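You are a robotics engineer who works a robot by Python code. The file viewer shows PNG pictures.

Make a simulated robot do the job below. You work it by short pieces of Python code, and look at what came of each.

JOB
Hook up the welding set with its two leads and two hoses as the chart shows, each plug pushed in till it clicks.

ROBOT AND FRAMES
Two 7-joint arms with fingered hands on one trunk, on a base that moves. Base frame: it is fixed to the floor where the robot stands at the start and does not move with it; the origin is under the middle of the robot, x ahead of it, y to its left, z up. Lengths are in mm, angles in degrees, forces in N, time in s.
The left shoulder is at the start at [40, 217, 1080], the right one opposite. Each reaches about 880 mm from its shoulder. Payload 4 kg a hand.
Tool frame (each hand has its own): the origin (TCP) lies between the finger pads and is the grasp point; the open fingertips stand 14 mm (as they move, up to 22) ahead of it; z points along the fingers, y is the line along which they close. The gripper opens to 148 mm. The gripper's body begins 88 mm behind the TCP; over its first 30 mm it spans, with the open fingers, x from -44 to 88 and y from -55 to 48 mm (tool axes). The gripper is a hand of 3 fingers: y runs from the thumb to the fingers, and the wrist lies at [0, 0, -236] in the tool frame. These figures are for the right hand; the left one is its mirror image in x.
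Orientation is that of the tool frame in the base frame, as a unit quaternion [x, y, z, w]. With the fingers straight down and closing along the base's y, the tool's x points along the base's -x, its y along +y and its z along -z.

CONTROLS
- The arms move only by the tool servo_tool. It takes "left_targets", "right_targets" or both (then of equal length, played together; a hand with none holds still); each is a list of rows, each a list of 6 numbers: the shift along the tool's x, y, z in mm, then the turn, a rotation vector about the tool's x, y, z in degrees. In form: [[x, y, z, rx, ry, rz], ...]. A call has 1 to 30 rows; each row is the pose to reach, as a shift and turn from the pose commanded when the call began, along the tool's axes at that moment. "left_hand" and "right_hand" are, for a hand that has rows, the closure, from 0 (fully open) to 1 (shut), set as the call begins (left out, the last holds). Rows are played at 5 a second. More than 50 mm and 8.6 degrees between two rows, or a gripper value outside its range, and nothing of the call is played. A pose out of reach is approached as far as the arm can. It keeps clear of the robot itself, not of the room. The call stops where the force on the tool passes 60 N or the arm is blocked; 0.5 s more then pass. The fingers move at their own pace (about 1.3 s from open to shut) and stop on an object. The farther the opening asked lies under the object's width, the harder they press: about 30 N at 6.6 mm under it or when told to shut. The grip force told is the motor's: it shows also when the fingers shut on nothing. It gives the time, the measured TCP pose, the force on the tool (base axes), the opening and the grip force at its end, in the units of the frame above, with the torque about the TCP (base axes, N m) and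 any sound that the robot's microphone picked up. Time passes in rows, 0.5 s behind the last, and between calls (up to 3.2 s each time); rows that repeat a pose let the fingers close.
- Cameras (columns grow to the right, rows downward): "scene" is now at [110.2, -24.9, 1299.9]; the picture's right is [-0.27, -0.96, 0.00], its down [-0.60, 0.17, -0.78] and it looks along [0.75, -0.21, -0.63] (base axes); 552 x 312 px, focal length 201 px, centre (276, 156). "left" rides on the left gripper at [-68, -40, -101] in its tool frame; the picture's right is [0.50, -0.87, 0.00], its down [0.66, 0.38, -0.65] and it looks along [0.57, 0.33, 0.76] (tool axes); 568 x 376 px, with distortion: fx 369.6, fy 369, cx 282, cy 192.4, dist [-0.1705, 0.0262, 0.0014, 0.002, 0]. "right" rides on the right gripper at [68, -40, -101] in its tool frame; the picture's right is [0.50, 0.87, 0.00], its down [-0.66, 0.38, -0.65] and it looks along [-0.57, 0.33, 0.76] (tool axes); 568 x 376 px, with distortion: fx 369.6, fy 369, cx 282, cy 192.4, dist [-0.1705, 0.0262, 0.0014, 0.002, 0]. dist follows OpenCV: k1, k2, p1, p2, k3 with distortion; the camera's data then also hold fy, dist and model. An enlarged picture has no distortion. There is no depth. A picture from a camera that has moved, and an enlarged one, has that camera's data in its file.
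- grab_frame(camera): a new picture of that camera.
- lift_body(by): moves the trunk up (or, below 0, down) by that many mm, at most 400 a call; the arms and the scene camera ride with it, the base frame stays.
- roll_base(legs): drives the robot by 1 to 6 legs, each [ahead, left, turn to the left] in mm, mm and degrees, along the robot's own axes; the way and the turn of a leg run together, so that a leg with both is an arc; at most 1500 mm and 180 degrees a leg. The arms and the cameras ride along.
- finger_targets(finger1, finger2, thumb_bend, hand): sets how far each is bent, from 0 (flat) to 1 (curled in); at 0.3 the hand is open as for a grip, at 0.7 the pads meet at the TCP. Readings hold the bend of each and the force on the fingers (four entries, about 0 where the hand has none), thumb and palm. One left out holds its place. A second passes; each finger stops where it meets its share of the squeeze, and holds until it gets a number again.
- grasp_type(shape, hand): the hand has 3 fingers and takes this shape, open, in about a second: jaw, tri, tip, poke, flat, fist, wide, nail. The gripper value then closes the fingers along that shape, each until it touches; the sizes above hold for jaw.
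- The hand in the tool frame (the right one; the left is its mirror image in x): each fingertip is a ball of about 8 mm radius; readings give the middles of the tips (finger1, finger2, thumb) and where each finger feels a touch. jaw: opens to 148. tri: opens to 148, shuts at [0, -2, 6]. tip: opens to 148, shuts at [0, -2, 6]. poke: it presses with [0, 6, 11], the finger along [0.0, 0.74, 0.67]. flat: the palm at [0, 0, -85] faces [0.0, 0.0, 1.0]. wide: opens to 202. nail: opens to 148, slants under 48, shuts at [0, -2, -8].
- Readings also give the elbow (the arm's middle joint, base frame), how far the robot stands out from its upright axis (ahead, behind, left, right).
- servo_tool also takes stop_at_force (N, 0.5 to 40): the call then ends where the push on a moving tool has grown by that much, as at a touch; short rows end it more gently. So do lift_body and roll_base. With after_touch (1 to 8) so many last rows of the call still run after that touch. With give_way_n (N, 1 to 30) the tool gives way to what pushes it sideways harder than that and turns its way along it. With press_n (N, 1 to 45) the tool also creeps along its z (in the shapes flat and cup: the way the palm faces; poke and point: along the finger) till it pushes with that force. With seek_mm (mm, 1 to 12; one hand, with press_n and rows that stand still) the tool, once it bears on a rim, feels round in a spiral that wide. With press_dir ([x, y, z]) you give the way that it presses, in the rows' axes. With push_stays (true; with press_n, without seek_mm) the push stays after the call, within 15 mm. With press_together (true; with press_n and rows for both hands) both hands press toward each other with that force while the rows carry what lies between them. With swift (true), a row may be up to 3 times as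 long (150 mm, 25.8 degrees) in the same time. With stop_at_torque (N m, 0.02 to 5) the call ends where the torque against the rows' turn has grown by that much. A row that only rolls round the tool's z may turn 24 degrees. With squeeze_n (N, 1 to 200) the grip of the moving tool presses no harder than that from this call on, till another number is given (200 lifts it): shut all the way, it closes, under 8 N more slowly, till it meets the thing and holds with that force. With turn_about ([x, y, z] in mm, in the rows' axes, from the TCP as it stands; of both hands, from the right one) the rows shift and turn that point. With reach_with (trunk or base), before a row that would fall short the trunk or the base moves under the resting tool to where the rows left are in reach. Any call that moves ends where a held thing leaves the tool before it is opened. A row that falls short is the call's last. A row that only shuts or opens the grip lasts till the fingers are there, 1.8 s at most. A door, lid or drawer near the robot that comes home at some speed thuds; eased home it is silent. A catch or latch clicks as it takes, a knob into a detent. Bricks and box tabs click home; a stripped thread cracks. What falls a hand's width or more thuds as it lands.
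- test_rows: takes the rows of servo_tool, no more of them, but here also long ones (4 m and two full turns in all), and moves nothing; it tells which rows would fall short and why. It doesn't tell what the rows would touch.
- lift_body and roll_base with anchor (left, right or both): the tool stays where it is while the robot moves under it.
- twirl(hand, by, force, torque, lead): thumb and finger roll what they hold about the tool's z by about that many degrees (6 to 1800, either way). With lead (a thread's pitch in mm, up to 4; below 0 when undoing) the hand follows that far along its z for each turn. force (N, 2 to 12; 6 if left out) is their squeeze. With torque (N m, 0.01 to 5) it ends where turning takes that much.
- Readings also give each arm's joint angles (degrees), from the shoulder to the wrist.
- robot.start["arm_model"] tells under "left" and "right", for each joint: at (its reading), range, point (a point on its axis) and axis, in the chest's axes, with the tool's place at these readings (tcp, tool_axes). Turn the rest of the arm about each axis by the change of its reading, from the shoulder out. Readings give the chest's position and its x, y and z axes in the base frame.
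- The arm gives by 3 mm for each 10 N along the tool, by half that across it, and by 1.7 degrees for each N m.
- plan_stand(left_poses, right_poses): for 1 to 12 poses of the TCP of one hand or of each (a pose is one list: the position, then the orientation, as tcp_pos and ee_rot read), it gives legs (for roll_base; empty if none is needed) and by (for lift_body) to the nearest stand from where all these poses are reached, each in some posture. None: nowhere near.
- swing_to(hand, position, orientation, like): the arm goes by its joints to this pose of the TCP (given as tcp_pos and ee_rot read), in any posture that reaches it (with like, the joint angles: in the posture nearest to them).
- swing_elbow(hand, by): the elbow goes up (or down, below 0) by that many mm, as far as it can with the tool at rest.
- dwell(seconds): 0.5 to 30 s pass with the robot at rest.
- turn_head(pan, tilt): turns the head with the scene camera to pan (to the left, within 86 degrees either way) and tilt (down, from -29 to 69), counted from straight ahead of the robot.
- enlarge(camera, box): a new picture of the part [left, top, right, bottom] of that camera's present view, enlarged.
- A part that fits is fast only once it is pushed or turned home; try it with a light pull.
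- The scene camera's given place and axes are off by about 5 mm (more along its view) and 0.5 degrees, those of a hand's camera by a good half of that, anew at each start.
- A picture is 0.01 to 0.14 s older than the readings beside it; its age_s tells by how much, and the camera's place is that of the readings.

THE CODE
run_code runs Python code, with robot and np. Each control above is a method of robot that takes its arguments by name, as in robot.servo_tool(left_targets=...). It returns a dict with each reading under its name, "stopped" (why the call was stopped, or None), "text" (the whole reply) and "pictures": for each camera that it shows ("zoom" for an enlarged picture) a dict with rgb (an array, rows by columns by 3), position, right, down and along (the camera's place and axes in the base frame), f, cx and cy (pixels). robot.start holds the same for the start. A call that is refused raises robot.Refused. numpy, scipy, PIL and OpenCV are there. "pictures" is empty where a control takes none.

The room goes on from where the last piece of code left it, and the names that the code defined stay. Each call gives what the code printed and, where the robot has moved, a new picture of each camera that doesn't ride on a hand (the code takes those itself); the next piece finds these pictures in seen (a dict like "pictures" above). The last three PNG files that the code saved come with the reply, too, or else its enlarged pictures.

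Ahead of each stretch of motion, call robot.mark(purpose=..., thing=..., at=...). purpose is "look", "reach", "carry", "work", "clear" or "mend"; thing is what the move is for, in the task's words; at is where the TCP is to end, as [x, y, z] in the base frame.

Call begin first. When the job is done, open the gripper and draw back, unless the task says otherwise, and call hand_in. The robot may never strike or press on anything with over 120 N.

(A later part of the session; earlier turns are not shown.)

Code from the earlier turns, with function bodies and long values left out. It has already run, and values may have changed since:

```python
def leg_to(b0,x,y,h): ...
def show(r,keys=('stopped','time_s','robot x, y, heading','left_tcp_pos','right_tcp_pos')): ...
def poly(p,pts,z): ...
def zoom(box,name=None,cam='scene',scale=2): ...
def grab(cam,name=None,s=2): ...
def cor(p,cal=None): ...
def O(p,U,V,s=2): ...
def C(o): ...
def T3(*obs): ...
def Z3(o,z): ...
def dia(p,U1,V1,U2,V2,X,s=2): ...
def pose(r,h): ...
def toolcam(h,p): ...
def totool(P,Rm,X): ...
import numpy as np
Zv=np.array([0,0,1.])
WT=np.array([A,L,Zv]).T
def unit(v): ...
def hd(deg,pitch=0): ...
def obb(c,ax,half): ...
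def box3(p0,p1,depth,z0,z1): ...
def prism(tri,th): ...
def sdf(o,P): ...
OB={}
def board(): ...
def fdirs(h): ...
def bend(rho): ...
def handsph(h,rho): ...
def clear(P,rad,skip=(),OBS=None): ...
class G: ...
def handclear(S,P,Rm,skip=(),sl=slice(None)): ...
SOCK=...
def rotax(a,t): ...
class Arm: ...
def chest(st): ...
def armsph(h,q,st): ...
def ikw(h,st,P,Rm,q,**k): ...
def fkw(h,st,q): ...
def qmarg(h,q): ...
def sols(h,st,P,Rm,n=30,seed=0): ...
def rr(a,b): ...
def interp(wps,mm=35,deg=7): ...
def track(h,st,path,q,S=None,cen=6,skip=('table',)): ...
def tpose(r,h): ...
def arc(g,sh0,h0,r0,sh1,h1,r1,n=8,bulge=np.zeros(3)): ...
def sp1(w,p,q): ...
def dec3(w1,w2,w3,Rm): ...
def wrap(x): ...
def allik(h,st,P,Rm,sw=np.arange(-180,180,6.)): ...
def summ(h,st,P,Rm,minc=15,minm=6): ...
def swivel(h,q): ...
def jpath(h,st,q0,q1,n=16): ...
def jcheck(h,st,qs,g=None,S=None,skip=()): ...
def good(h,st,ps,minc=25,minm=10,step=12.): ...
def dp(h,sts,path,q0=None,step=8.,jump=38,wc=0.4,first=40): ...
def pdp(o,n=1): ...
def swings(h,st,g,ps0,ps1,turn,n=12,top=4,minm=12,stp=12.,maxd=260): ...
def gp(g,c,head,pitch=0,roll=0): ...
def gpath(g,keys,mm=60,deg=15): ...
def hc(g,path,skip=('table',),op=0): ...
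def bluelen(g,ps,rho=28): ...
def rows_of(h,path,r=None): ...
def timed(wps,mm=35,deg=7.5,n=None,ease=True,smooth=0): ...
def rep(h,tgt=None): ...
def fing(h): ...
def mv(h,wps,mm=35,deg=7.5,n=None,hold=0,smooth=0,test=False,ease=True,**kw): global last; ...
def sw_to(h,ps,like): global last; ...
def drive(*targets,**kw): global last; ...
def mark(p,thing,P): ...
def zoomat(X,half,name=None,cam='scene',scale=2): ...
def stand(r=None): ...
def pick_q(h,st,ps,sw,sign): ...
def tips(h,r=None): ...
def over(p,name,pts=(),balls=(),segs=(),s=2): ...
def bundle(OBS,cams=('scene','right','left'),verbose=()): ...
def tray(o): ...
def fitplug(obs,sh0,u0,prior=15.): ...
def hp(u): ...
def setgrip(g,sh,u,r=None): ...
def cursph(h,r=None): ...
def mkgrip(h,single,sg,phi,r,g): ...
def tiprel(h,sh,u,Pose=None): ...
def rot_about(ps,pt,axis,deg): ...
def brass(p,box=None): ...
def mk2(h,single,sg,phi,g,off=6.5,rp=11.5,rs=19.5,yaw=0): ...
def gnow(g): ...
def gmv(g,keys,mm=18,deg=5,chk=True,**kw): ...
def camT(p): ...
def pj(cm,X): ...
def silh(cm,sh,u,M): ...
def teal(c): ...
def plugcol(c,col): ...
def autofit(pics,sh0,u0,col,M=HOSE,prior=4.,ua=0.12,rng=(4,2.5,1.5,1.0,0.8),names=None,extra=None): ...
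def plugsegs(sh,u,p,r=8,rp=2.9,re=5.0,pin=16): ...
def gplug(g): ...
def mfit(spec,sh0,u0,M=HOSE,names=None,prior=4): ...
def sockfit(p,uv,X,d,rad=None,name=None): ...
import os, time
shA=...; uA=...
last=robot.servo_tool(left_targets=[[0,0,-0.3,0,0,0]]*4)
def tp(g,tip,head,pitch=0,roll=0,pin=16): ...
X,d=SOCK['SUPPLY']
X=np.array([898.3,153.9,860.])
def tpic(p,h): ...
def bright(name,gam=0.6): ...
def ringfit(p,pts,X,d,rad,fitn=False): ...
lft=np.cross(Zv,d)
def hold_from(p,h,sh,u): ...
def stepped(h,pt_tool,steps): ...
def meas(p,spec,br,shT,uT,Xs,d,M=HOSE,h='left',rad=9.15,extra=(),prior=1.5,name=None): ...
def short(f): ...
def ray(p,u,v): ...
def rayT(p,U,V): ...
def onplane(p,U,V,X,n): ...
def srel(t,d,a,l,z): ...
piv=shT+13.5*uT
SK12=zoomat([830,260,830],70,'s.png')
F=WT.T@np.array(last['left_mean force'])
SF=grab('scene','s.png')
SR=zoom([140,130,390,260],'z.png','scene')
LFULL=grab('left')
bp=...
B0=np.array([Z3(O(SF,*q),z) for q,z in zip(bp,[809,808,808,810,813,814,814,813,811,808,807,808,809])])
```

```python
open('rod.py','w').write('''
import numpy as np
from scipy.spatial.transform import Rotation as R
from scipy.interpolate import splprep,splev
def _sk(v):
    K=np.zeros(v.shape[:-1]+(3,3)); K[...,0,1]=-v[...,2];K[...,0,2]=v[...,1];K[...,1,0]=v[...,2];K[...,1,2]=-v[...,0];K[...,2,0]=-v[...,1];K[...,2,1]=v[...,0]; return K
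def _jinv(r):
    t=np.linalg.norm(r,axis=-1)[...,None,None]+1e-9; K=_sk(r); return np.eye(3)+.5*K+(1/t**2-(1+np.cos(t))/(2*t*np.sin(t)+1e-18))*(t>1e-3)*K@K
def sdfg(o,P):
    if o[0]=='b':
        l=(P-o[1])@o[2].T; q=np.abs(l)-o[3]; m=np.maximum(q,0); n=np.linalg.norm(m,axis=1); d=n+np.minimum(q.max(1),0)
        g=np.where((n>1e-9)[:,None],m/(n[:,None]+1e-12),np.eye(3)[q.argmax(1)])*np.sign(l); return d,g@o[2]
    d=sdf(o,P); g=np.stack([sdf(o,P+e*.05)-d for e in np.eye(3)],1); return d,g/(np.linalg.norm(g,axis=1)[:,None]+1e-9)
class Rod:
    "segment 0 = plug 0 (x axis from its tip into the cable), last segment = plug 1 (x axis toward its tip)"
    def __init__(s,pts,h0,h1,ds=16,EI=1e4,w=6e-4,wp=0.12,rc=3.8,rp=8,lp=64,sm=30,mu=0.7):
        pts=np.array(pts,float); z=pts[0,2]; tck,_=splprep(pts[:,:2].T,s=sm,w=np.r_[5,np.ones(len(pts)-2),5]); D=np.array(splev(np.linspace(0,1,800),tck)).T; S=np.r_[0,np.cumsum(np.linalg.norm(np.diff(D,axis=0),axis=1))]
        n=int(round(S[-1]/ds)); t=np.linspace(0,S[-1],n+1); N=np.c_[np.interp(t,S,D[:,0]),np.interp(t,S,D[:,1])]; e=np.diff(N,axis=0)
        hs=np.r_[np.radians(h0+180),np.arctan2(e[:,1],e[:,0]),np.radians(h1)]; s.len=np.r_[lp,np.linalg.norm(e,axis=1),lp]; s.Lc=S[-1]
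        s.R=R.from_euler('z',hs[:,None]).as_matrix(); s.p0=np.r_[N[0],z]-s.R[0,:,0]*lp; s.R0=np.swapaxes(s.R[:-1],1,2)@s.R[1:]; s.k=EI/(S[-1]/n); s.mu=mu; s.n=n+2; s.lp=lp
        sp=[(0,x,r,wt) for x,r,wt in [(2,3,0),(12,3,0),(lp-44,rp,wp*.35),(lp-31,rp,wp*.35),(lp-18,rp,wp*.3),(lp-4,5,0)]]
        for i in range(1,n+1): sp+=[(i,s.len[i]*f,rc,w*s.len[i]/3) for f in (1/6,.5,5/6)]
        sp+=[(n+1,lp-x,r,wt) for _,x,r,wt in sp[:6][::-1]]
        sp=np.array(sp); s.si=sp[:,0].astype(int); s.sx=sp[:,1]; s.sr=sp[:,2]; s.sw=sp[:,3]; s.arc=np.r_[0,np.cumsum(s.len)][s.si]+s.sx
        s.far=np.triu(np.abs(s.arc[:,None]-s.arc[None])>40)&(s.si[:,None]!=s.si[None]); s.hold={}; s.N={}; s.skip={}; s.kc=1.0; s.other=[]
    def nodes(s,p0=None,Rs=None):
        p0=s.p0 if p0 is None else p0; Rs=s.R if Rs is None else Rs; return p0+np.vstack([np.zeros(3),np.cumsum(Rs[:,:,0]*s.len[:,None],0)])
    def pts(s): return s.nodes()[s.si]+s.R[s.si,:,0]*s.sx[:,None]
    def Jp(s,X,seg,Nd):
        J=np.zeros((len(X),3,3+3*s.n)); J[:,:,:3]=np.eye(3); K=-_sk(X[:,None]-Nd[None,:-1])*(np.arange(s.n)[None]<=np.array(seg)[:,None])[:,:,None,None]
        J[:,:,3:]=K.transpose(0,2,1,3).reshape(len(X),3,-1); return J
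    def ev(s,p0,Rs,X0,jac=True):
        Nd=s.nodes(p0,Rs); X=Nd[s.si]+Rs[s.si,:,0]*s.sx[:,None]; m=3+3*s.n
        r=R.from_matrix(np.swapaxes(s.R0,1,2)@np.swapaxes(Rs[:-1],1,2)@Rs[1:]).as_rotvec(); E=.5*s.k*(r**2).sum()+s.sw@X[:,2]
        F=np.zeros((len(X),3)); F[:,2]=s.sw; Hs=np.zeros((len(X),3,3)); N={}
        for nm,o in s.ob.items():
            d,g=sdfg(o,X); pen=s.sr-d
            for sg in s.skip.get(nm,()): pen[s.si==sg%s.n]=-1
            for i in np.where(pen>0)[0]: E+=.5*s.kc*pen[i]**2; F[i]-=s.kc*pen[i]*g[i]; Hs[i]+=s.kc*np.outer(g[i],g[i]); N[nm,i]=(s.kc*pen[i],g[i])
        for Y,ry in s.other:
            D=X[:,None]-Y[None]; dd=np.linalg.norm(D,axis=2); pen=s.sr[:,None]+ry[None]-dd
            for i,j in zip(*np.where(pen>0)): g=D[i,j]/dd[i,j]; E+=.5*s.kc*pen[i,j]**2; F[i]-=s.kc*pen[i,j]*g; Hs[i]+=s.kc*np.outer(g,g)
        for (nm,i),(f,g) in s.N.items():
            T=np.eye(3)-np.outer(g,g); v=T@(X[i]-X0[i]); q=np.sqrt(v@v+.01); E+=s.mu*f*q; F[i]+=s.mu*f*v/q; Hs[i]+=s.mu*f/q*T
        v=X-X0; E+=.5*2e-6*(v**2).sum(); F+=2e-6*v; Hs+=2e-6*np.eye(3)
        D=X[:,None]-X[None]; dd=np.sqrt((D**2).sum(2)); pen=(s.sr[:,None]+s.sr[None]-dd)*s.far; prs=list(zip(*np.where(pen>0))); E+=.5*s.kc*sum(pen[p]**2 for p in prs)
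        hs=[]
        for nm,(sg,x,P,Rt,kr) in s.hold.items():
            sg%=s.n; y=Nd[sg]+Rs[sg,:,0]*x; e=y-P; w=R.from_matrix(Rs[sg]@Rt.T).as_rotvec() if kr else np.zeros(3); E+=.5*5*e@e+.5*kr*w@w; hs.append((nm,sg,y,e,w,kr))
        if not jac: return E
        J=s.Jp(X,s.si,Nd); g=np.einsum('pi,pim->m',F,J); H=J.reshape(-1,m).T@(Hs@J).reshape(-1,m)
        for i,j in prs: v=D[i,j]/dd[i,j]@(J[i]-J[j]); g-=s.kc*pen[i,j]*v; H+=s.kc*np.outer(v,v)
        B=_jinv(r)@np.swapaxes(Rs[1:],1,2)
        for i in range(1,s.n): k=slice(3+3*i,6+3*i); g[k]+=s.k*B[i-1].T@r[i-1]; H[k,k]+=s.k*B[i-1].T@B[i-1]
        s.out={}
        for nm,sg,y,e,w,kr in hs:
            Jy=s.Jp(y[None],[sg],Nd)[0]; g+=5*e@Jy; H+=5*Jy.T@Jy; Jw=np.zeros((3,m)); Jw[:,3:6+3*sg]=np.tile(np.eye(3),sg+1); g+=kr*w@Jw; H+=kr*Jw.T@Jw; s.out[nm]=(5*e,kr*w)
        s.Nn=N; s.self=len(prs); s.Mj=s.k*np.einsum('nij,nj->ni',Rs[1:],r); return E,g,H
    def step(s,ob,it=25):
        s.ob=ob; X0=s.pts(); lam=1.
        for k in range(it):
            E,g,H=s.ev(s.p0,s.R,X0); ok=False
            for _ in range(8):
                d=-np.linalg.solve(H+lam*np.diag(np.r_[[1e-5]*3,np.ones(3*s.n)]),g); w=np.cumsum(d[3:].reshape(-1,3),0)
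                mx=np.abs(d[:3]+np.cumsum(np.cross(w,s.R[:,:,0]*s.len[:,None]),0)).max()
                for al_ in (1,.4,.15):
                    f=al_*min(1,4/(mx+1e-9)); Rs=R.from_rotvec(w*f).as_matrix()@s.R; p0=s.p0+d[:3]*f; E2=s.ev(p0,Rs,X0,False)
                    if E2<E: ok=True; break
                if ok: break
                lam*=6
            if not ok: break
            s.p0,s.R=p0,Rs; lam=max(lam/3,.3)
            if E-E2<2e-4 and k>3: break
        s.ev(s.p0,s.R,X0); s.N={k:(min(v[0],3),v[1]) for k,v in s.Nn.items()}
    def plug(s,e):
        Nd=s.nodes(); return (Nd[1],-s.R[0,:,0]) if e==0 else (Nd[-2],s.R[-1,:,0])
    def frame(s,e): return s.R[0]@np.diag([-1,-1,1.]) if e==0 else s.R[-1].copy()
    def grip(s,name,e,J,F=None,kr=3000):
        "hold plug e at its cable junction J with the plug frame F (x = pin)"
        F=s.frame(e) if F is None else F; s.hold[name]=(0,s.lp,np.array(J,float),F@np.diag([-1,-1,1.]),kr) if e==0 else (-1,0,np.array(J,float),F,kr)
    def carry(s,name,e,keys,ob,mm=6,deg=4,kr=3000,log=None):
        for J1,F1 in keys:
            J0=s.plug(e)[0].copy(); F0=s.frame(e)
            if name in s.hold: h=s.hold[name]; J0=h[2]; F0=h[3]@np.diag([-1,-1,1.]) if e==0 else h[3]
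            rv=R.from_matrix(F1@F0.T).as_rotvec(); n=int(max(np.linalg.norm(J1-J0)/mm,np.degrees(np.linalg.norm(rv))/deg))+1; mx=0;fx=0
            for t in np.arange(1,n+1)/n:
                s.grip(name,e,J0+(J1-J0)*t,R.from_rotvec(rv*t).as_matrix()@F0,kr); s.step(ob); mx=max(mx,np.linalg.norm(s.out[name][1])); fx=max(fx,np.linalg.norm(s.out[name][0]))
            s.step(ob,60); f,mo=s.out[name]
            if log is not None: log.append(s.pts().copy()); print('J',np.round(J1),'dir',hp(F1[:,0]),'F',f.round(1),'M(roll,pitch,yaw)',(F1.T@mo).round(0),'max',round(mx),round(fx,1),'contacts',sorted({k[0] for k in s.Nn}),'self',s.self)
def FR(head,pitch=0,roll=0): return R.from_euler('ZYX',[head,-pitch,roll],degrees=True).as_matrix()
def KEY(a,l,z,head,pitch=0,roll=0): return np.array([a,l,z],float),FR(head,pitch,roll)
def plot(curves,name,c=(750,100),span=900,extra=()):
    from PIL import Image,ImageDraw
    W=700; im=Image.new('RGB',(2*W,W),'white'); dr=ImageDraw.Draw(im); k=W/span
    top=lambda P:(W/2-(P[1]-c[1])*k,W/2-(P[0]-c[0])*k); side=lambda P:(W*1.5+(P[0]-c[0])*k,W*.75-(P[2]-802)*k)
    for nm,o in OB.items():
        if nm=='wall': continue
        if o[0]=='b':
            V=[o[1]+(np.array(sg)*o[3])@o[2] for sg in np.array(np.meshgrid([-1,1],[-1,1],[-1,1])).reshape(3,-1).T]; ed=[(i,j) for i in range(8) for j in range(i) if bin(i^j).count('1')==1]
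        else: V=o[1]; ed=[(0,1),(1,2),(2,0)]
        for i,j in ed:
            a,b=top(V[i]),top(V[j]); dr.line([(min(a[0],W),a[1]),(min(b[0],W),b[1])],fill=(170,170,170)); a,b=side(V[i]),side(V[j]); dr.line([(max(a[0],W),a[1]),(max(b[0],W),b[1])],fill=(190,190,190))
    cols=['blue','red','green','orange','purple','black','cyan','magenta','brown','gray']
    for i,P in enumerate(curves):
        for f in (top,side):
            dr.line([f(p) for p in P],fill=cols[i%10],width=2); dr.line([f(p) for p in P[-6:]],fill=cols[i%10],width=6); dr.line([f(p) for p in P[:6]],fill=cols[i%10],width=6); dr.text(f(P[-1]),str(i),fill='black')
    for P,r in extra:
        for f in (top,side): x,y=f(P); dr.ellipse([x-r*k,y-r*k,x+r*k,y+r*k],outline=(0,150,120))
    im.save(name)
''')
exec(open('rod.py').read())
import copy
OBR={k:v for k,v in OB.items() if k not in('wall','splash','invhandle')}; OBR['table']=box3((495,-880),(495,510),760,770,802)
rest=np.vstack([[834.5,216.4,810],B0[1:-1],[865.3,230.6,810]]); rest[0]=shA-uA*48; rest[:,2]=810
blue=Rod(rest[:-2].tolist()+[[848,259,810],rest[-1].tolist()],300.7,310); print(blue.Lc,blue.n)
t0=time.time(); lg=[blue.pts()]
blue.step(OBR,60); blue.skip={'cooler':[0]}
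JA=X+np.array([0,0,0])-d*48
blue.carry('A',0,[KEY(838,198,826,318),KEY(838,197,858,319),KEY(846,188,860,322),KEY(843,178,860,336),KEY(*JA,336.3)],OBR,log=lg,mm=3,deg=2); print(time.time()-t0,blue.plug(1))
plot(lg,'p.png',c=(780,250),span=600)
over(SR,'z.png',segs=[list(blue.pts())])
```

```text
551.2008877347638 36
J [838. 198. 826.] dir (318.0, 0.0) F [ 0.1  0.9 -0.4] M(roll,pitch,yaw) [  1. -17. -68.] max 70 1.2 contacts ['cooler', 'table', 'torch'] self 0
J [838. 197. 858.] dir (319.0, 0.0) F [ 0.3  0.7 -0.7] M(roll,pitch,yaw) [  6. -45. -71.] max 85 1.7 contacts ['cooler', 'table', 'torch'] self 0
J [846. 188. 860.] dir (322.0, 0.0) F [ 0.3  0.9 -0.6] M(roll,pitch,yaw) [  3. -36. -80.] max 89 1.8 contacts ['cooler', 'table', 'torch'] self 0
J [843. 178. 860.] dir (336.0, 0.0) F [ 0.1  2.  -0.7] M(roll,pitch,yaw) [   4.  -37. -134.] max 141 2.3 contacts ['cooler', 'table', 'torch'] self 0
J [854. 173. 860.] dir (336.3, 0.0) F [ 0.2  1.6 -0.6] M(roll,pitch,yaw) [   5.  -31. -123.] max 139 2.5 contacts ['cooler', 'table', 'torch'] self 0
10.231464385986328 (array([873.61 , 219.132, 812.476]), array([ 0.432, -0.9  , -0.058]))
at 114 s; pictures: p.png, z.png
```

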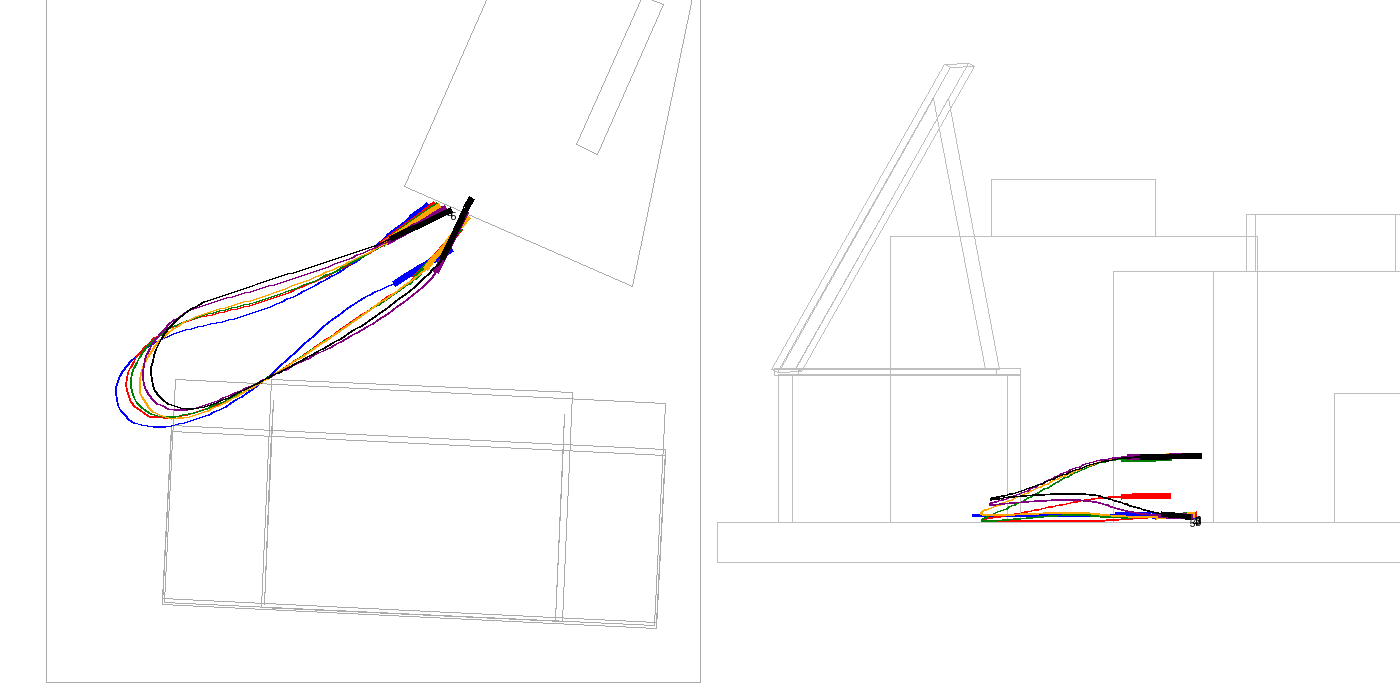

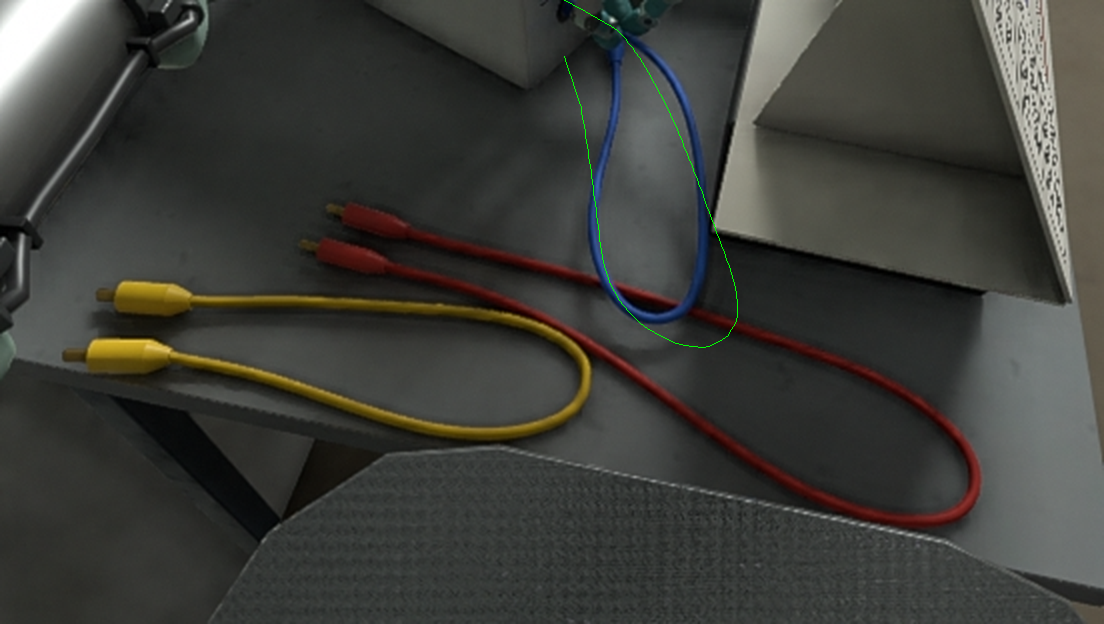

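```python
def mkblue(mu,EI=1e4):
    b=Rod(rest[:-2].tolist()+[[848,259,810],rest[-1].tolist()],300.7,310,mu=mu,EI=EI); b.step(OBR,60); b.skip={'cooler':[0]}
    b.carry('A',0,[KEY(838,198,826,318),KEY(838,197,858,319),KEY(846,188,860,322),KEY(843,178,860,336),KEY(*JA,336.3)],OBR,mm=3,deg=2)
    for i in range(15): b.step(OBR,40)
    print(b.plug(1),b.out); return b
blue=mkblue(0.25); b2=mkblue(0.25,5e3)
over(SR,'z.png',segs=[list(blue.pts()),list(b2.pts())]); over(LFULL,'l.png',segs=[list(blue.pts())])
```

```text
(array([844.802, 147.147, 809.975]), array([ 0.356, -0.935, -0.001])) {'A': (array([ 0.603,  0.027, -0.345]), array([-16.195, -28.406, -87.416]))}
(array([846.221, 150.161, 809.561]), array([ 0.354, -0.935,  0.015])) {'A': (array([ 0.306,  0.052, -0.288]), array([ -8.42 , -15.35 , -45.973]))}
at 114 s; pictures: z.png, l.png
```

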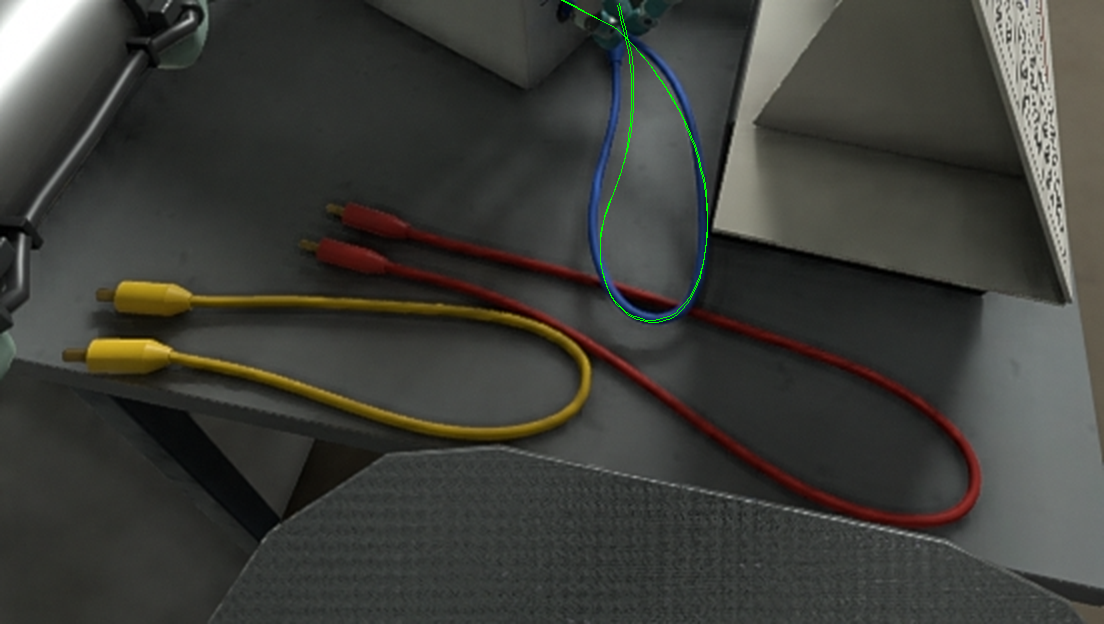

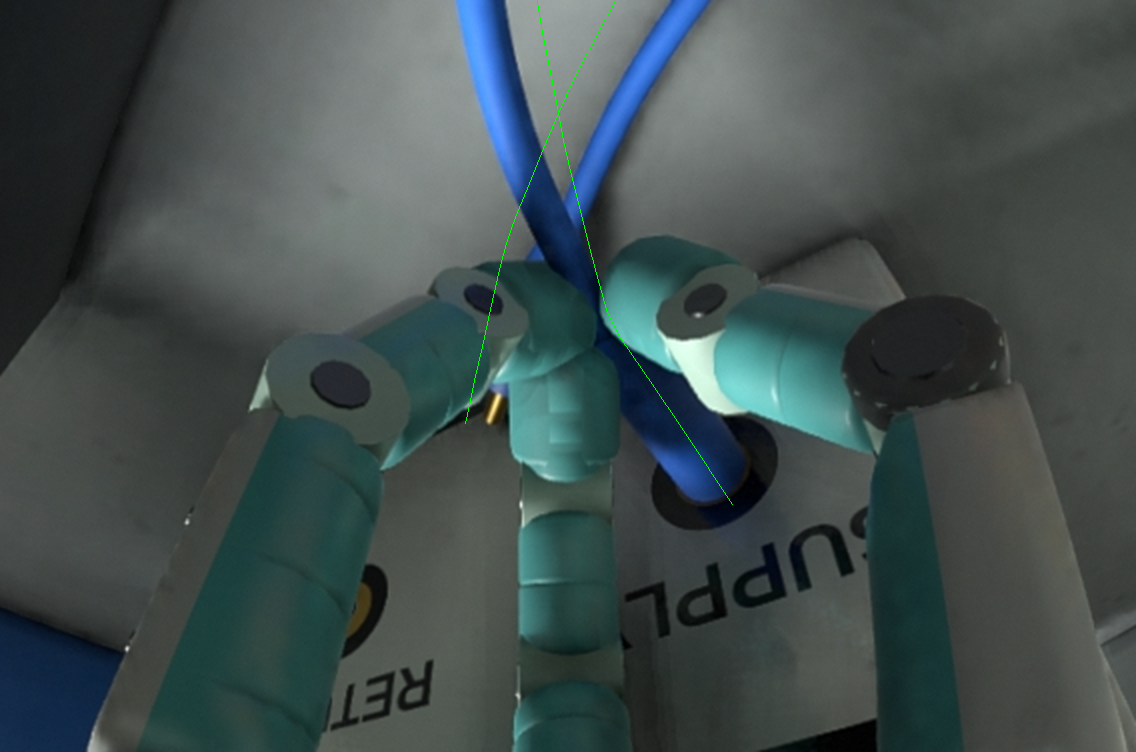

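```python
src=open('rod.py').read()
src=src.replace("s.k=EI/(S[-1]/n);","s.k=EI/(S[-1]/n)*np.r_[2,np.ones(n-1),2];").replace("E=.5*s.k*(r**2).sum()","E=.5*s.k@(r**2).sum(1)").replace("g[k]+=s.k*B[i-1].T@r[i-1]; H[k,k]+=s.k*B[i-1].T@B[i-1]","g[k]+=s.k[i-1]*B[i-1].T@r[i-1]; H[k,k]+=s.k[i-1]*B[i-1].T@B[i-1]").replace("s.Mj=s.k*np","s.Mj=s.k[:,None]*np")
open('rod.py','w').write(src); exec(src)
blue=mkblue(0.3)
XI,dI=SOCK['IN']; XI=np.array([548.6,116.4,859.5])
def JK(X,d,back,yaw=0,pitch=0,L=64,roll=0):
    "junction key with the tip at X-d*back"
    h=hp(d)[0]+yaw; return KEY(*(X-d*back-hd(h,pitch)*L),h,pitch,roll)
t0=time.time(); b=copy.deepcopy(blue); lg=[]
b.carry('B',1,[KEY(885,260,812,295),KEY(900,270,900,300),KEY(850,230,1100,300),KEY(800,200,1200,300),KEY(800,200,1200,30),KEY(790,-60,1100,35),KEY(770,-75,890,35),KEY(680,-85,880,45),KEY(560,-80,880,90),KEY(485,-50,875,80)],OBR,log=lg,mm=8,deg=5)
plot(lg,'p.png',c=(720,130),span=750); print(time.time()-t0); b_front=copy.deepcopy(b)
```

```text
(array([843.96 , 144.518, 810.036]), array([ 0.35 , -0.937, -0.003])) {'A': (array([ 0.644,  0.087, -0.368]), array([-18.148, -30.652, -98.238]))}
J [885. 260. 812.] dir (295.0, 0.0) F [ 1.  -1.2 -0.2] M(roll,pitch,yaw) [ 1. 11. 15.] max 18 1.6 contacts ['torch'] self 0
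J [900. 270. 900.] dir (300.0, 0.0) F [ 0.6 -0.9 -0. ] M(roll,pitch,yaw) [ -4. -39.  35.] max 53 1.5 contacts ['table', 'torch'] self 0
J [ 850.  230. 1100.] dir (300.0, 0.0) F [ 0.1 -0.3 -1.1] M(roll,pitch,yaw) [ -14. -126.   14.] max 128 1.1 contacts ['torch'] self 0
J [ 800.  200. 1200.] dir (300.0, 0.0) F [ 0.3 -0.3 -1.6] M(roll,pitch,yaw) [ -14. -164.    3.] max 168 1.7 contacts ['ribL'] self 0
J [ 800.  200. 1200.] dir (30.0, 0.0) F [ 0.9  0.4 -1. ] M(roll,pitch,yaw) [ -45. -172.  -88.] max 200 1.6 contacts ['chartbase', 'ribL', 'torch'] self 0
J [ 790.  -60. 1100.] dir (35.0, 0.0) F [ 0.8  1.7 -0.6] M(roll,pitch,yaw) [   1. -122. -201.] max 236 2.0 contacts ['chartbase', 'ribR', 'torch'] self 0
J [770. -75. 890.] dir (35.0, 0.0) F [1.  1.6 1.2] M(roll,pitch,yaw) [  70.  105. -234.] max 267 2.2 contacts ['chartbase', 'torch'] self 0
J [680. -85. 880.] dir (45.0, 0.0) F [2.7 2.2 1.1] M(roll,pitch,yaw) [  85.  168. -312.] max 365 3.6 contacts ['chartbase', 'ribR', 'torch'] self 0
J [560. -80. 880.] dir (90.0, 0.0) F [ 3.6  3.6 -0.5] M(roll,pitch,yaw) [218. 386.  82.] max 472 5.8 contacts ['chartbase', 'ribR', 'torch'] self 0
J [485. -50. 875.] dir (80.0, 0.0) F [6.8 3.8 0.9] M(roll,pitch,yaw) [238. 427. 225.] max 539 7.9 contacts ['chartbase', 'ribR', 'torch'] self 0
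37.838600873947144
at 114 s; pictures: p.png
```

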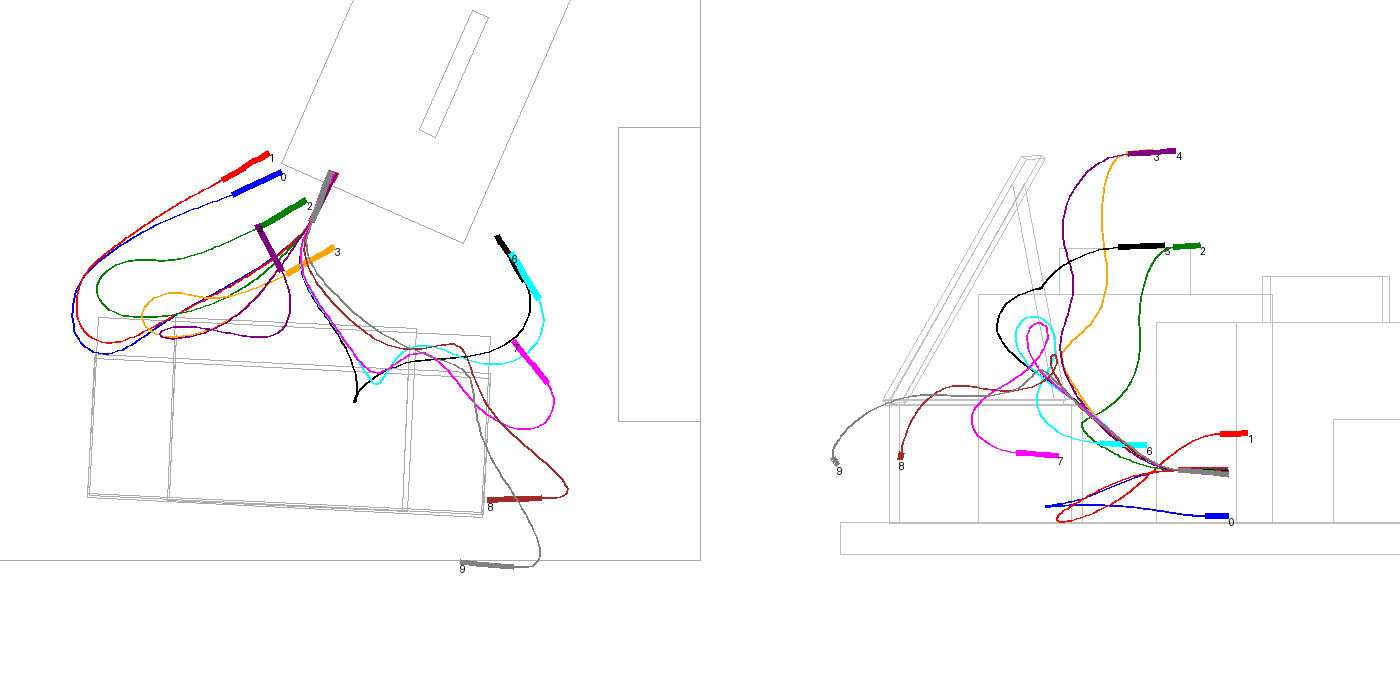

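```python
t0=time.time(); b=copy.deepcopy(blue); lg=[]
b.carry('B',1,[KEY(900,250,812,295),KEY(925,250,900,300,5),KEY(930,230,1080,300,35),KEY(930,180,1230,305,45),KEY(930,160,1240,350,45),KEY(910,150,1240,40,45),KEY(880,140,1240,90,45),KEY(860,110,1150,90,40),KEY(820,40,1050,85,25),KEY(770,-40,950,80,10)],OBR,log=lg,mm=8,deg=5)
plot(lg,'p.png',c=(800,130),span=750); print(time.time()-t0); b_sw=copy.deepcopy(b)
```

```text
J [900. 250. 812.] dir (295.0, 0.0) F [-6.   1.1 -0.1] M(roll,pitch,yaw) [   1.    9. -301.] max 306 6.0 contacts ['cooler', 'torch'] self 0
J [925. 250. 900.] dir (300.0, 5.0) F [ 0.1 -0.6 -0.2] M(roll,pitch,yaw) [ -4. -36.  52.] max 586 14.2 contacts ['table', 'torch'] self 0
J [ 930.  230. 1080.] dir (300.0, 35.0) F [-0.6 -0.  -0.8] M(roll,pitch,yaw) [  1. -23.  64.] max 78 1.0 contacts ['torch'] self 0
J [ 930.  180. 1230.] dir (305.0, 45.0) F [-0.7  0.1 -1.5] M(roll,pitch,yaw) [ 13. -34.  62.] max 72 1.7 contacts [] self 0
J [ 930.  160. 1240.] dir (350.0, 45.0) F [-0.6  0.3 -1.5] M(roll,pitch,yaw) [ 12. -28.   4.] max 66 1.7 contacts [] self 0
J [ 910.  150. 1240.] dir (40.0, 45.0) F [-0.5  0.5 -1.3] M(roll,pitch,yaw) [  4. -56. -48.] max 73 1.6 contacts [] self 0
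J [ 880.  140. 1240.] dir (90.0, 45.0) F [-0.6  0.5 -1.1] M(roll,pitch,yaw) [ -10. -101.  -59.] max 117 1.5 contacts [] self 0
J [ 860.  110. 1150.] dir (90.0, 40.0) F [-0.1  0.7 -0.2] M(roll,pitch,yaw) [-16. -84. -86.] max 121 1.3 contacts ['chartbase', 'ribR', 'torch'] self 0
J [ 820.   40. 1050.] dir (85.0, 25.0) F [1.2 1.  0.6] M(roll,pitch,yaw) [ -33.  -88. -139.] max 168 1.7 contacts ['chartbase', 'ribR'] self 0
J [770. -40. 950.] dir (80.0, 10.0) F [2.  1.4 0.3] M(roll,pitch,yaw) [  20.   -3. -268.] max 277 2.7 contacts ['chartbase', 'ribR', 'torch'] self 0
16.670108556747437
at 114 s; pictures: p.png
```

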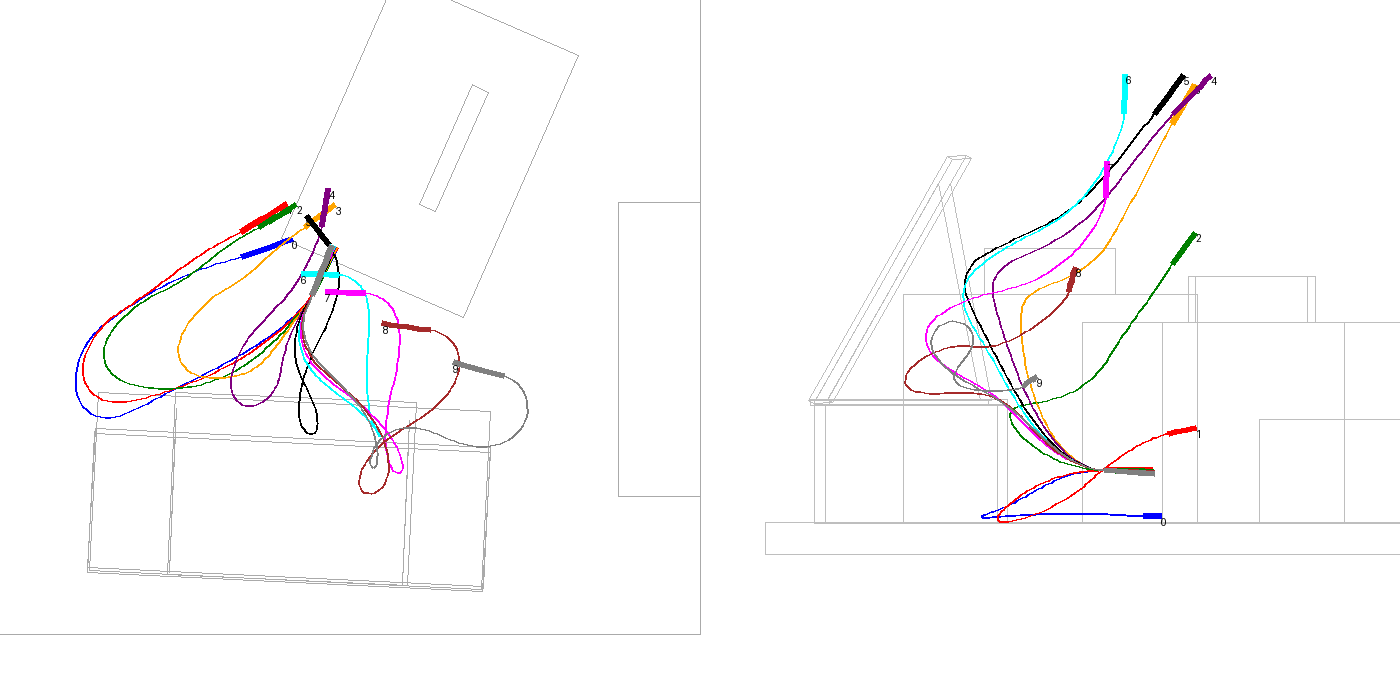

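```python
def midcarry(s,sg,keys,ob,kr=0,mm=8,deg=5,log=None,name='M'):
    for P1,rv in keys:
        if name in s.hold: P0,F0=s.hold[name][2:4]
        else: P0,F0=s.nodes()[sg],s.R[sg]
        P1=np.array(P1,float); rv=np.radians(rv); n=int(max(np.linalg.norm(P1-P0)/mm,np.degrees(np.linalg.norm(rv))/deg))+1; mx=fx=0
        for t in np.arange(1,n+1)/n:
            s.hold[name]=(sg,0,P0+(P1-P0)*t,R.from_rotvec(rv*t).as_matrix()@F0,kr); s.step(ob); mx=max(mx,np.linalg.norm(s.out[name][1])); fx=max(fx,np.linalg.norm(s.out[name][0]))
        s.step(ob,60)
        if log is not None: log.append(s.pts().copy()); print(P1,'tan',hp(s.R[sg][:,0]),'F',s.out[name][0].round(1),'M',(s.R[sg].T@s.out[name][1]).round(0),round(mx),round(fx,1),'B',s.plug(1)[0].round(0),hp(s.plug(1)[1]),sorted({k[0] for k in s.Nn}),s.self)
def settle(s,ob,n=25,log=None):
    for i in range(n): s.step(ob,40)
    if log is not None: log.append(s.pts().copy())
    print('settled: ends',[(s.plug(e)[0].round(0),hp(s.plug(e)[1])) for e in (0,1)],{k:(v[0].round(1),v[1].round(0)) for k,v in s.out.items()},sorted({k[0] for k in s.Nn}),s.self)
print(blue.nodes().round(0)[10:])
t0=time.time(); b=copy.deepcopy(blue); lg=[b.pts()]
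midcarry(b,18,[((820,340,1000),Zv*0),((810,200,1090),Zv*0),((800,60,1060),Zv*0),((780,-40,950),Zv*0),((750,-55,850),Zv*0)],OBR,log=lg)
del b.hold['M']; settle(b,OBR,log=lg)
plot(lg,'p.png',c=(800,130),span=750); print(time.time()-t0); b_ap=copy.deepcopy(b)
```

```text
[[765. 282. 831.]
 [761. 297. 827.]
 [758. 312. 823.]
 [757. 328. 819.]
 [757. 343. 815.]
 [759. 359. 812.]
 [764. 374. 809.]
 [773. 387. 807.]
 [787. 394. 806.]
 [803. 392. 806.]
 [816. 382. 807.]
 [825. 368. 808.]
 [830. 353. 809.]
 [833. 337. 810.]
 [834. 321. 810.]
 [832. 305. 811.]
 [830. 289. 811.]
 [829. 273. 811.]
 [828. 257. 811.]
 [828. 240. 811.]
 [829. 224. 811.]
 [831. 208. 810.]
 [833. 192. 810.]
 [836. 176. 810.]
 [840. 160. 810.]
 [844. 145. 810.]
 [866.  85. 810.]]
[ 820.  340. 1000.] tan (353.7, -27.3) F [-0.5  0.  -0.5] M [0. 0. 0.] 0 1.5 B [818. 148. 833.] (280.9, -26.8) ['table'] 2
[ 810.  200. 1090.] tan (65.9, -10.1) F [-0.6  0.3 -1.5] M [0. 0. 0.] 0 1.6 B [786. 151. 860.] (283.7, -62.8) ['table'] 2
[ 800.   60. 1060.] tan (102.3, 44.2) F [-0.5  1.  -0.7] M [0. 0. 0.] 0 1.3 B [786. 133. 865.] (303.7, -79.7) ['table'] 0
[780. -40. 950.] tan (170.9, 24.3) F [ 0.1  3.8 -1.5] M [0. 0. 0.] 0 4.1 B [762. 175. 836.] (95.9, -29.8) ['chartbase', 'table', 'torch'] 0
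[750. -55. 850.] tan (174.2, -18.8) F [1.3 5.6 0.1] M [0. 0. 0.] 0 5.6 B [783. 186. 817.] (87.6, -9.7) ['table', 'torch'] 0
settled: ends [(array([854., 173., 860.]), (339.7, 0.2)), (array([865., 139., 815.]), (45.4, -7.0))] {'A': (array([ 0.4, -1.1, -0.1]), array([-29.,   1., 176.]))} ['cooler', 'table', 'torch'] 0
18.4515118598938
at 114 s; pictures: p.png
```

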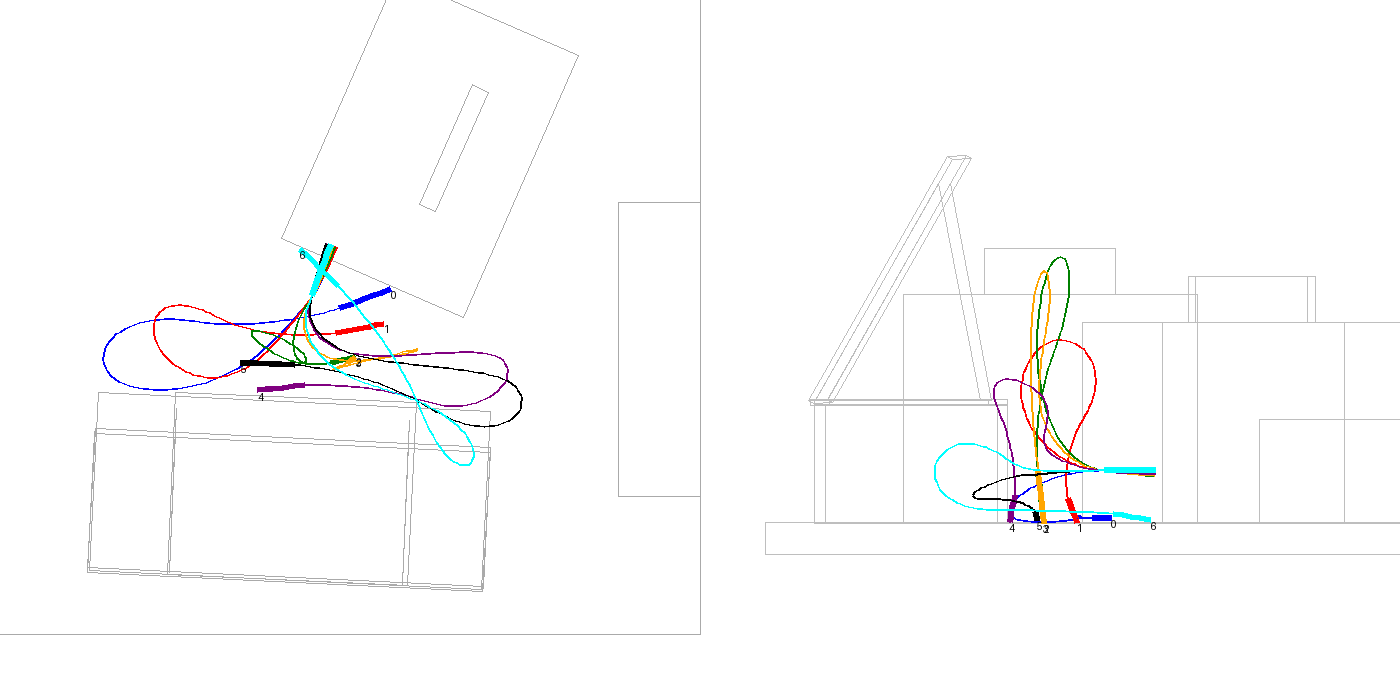

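```python
def free(s,name,e,pts,ob,mm=8,log=None,every=4):
    for J1 in pts:
        J1=np.array(J1,float); J0=s.hold[name][2] if name in s.hold else s.plug(e)[0].copy(); n=int(np.linalg.norm(J1-J0)/mm)+1
        for i,t in enumerate(np.arange(1,n+1)/n):
            s.grip(name,e,J0+(J1-J0)*t,None,0); s.step(ob,40)
            if i%every==every-1 or i==n-1:
                eu=R.from_matrix(s.frame(e)).as_euler('ZYX',degrees=True); print(s.plug(e)[0].round(0),'head %.0f pitch %.0f roll %.0f'%(eu[0],-eu[1],eu[2]),s.out[name][0].round(1),sorted({k[0] for k in s.Nn}),s.self)
        if log is not None: log.append(s.pts().copy())
t0=time.time(); b=copy.deepcopy(blue); lg=[]
b.carry('B',1,[KEY(870,270,815,295),KEY(860,260,900,295)],OBR,log=lg,mm=8,deg=5); b_out=copy.deepcopy(b)
free(b,'B',1,[(810,140,905),(780,20,910),(770,-80,900),(680,-85,860),(580,-80,850),(485,-55,850),(470,60,860),(487,100,860)],OBR,log=lg)
plot(lg,'p.png',c=(720,130),span=700); print(time.time()-t0); b_fr=copy.deepcopy(b)
```

```text
J [870. 270. 815.] dir (295.0, 0.0) F [ 1.3 -1.3 -0.2] M(roll,pitch,yaw) [ 2. 10. -2.] max 12 1.9 contacts ['torch'] self 0
J [860. 260. 900.] dir (295.0, 0.0) F [ 0.9 -1.2  0.2] M(roll,pitch,yaw) [  2. -31.   3.] max 32 1.9 contacts ['table', 'torch'] self 0
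[848. 232. 901.] head -70 pitch 32 roll 0 [ 0.6 -1.1  0.4] ['table', 'torch'] 0
[837. 203. 902.] head -72 pitch 28 roll -3 [ 0.3 -0.9  0.2] ['table', 'torch'] 0
[825. 175. 904.] head -74 pitch 25 roll -5 [ 0.1 -0.4 -0.1] ['table', 'torch'] 0
[813. 147. 905.] head -77 pitch 23 roll -1 [ 0.   0.3 -0.3] ['torch'] 0
[810. 140. 905.] head -78 pitch 22 roll -0 [-0.   0.4 -0.4] ['torch'] 0
[803. 110. 906.] head -81 pitch 19 roll 5 [ 0.   1.1 -0.6] ['torch'] 0
[795.  80. 907.] head -84 pitch 16 roll 14 [ 0.1  1.7 -0.6] ['torch'] 0
[788.  50. 909.] head -85 pitch 5 roll 30 [ 0.1  1.9 -0.3] ['torch'] 0
[780.  20. 910.] head -79 pitch -22 roll 8 [0.  1.1 0.2] ['torch'] 0
[777. -11. 907.] head -67 pitch -25 roll -41 [-0.1  0.9 -0. ] ['chartbase', 'torch'] 1
[774. -41. 904.] head -69 pitch -25 roll -41 [-0.1  1.1  0. ] ['chartbase', 'torch'] 2
[771. -72. 901.] head -72 pitch -24 roll -40 [-0.1  1.2  0.1] ['chartbase', 'torch'] 1
[770. -80. 900.] head -73 pitch -24 roll -42 [-0.   1.2  0. ] ['chartbase', 'torch'] 2
[742. -81. 888.] head -83 pitch -28 roll -46 [0.2 1.4 0.2] ['chartbase', 'torch'] 2
[715. -83. 875.] head -97 pitch -31 roll -55 [0.5 1.3 0.2] ['chartbase', 'torch'] 1
[687. -84. 863.] head -110 pitch -35 roll -66 [0.9 1.7 0.5] ['chartbase', 'ribR', 'torch'] 3
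[680. -85. 860.] head -112 pitch -35 roll -66 [0.8 1.5 0.4] ['chartbase', 'ribR', 'torch'] 2
[650. -83. 857.] head -123 pitch -34 roll -74 [1.4 1.8 0.6] ['chartbase', 'torch'] 2
[619. -81. 854.] head -134 pitch -33 roll -82 [2.6 2.5 1.2] ['chartbase', 'torch'] 3
[588. -80. 851.] head -143 pitch -31 roll -90 [3.9 2.9 1.6] ['chartbase', 'torch'] 3
[581. -79. 850.] head -145 pitch -31 roll -91 [4.9 3.4 2.1] ['chartbase', 'torch'] 2
[553. -71. 851.] head -152 pitch -29 roll -97 [9.  5.  3.5] ['chartbase', 'torch'] 2
[522. -65. 850.] head -156 pitch -17 roll -11 [2.2 0.5 0.3] ['chartbase', 'torch'] 0
[493. -57. 850.] head -160 pitch -12 roll 11 [2.5 0.4 0.3] ['chartbase', 'torch'] 0
[486. -55. 850.] head -161 pitch -11 roll 17 [2.6 0.4 0.3] ['chartbase', 'torch'] 0
[482. -24. 853.] head -167 pitch -12 roll 5 [2.6 0.1 0.3] ['chartbase', 'torch'] 0
[478.   6. 855.] head -173 pitch -12 roll -4 [ 2.6 -0.2  0.2] ['chartbase', 'torch'] 0
[474.  37. 858.] head -180 pitch -12 roll -8 [ 2.7 -0.5  0.2] ['chartbase', 'torch'] 0
[471.  60. 860.] head 173 pitch -12 roll -4 [ 3.3 -1.1  0.4] ['chartbase', 'torch'] 0
[482.  86. 860.] head 165 pitch -13 roll -9 [ 3.5 -1.7  0.5] ['chartbase', 'torch'] 0
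[488. 100. 860.] head 157 pitch -15 roll -12 [ 3.6 -2.5  0.7] ['chartbase', 'torch'] 0
23.188968658447266
at 114 s; pictures: p.png
```

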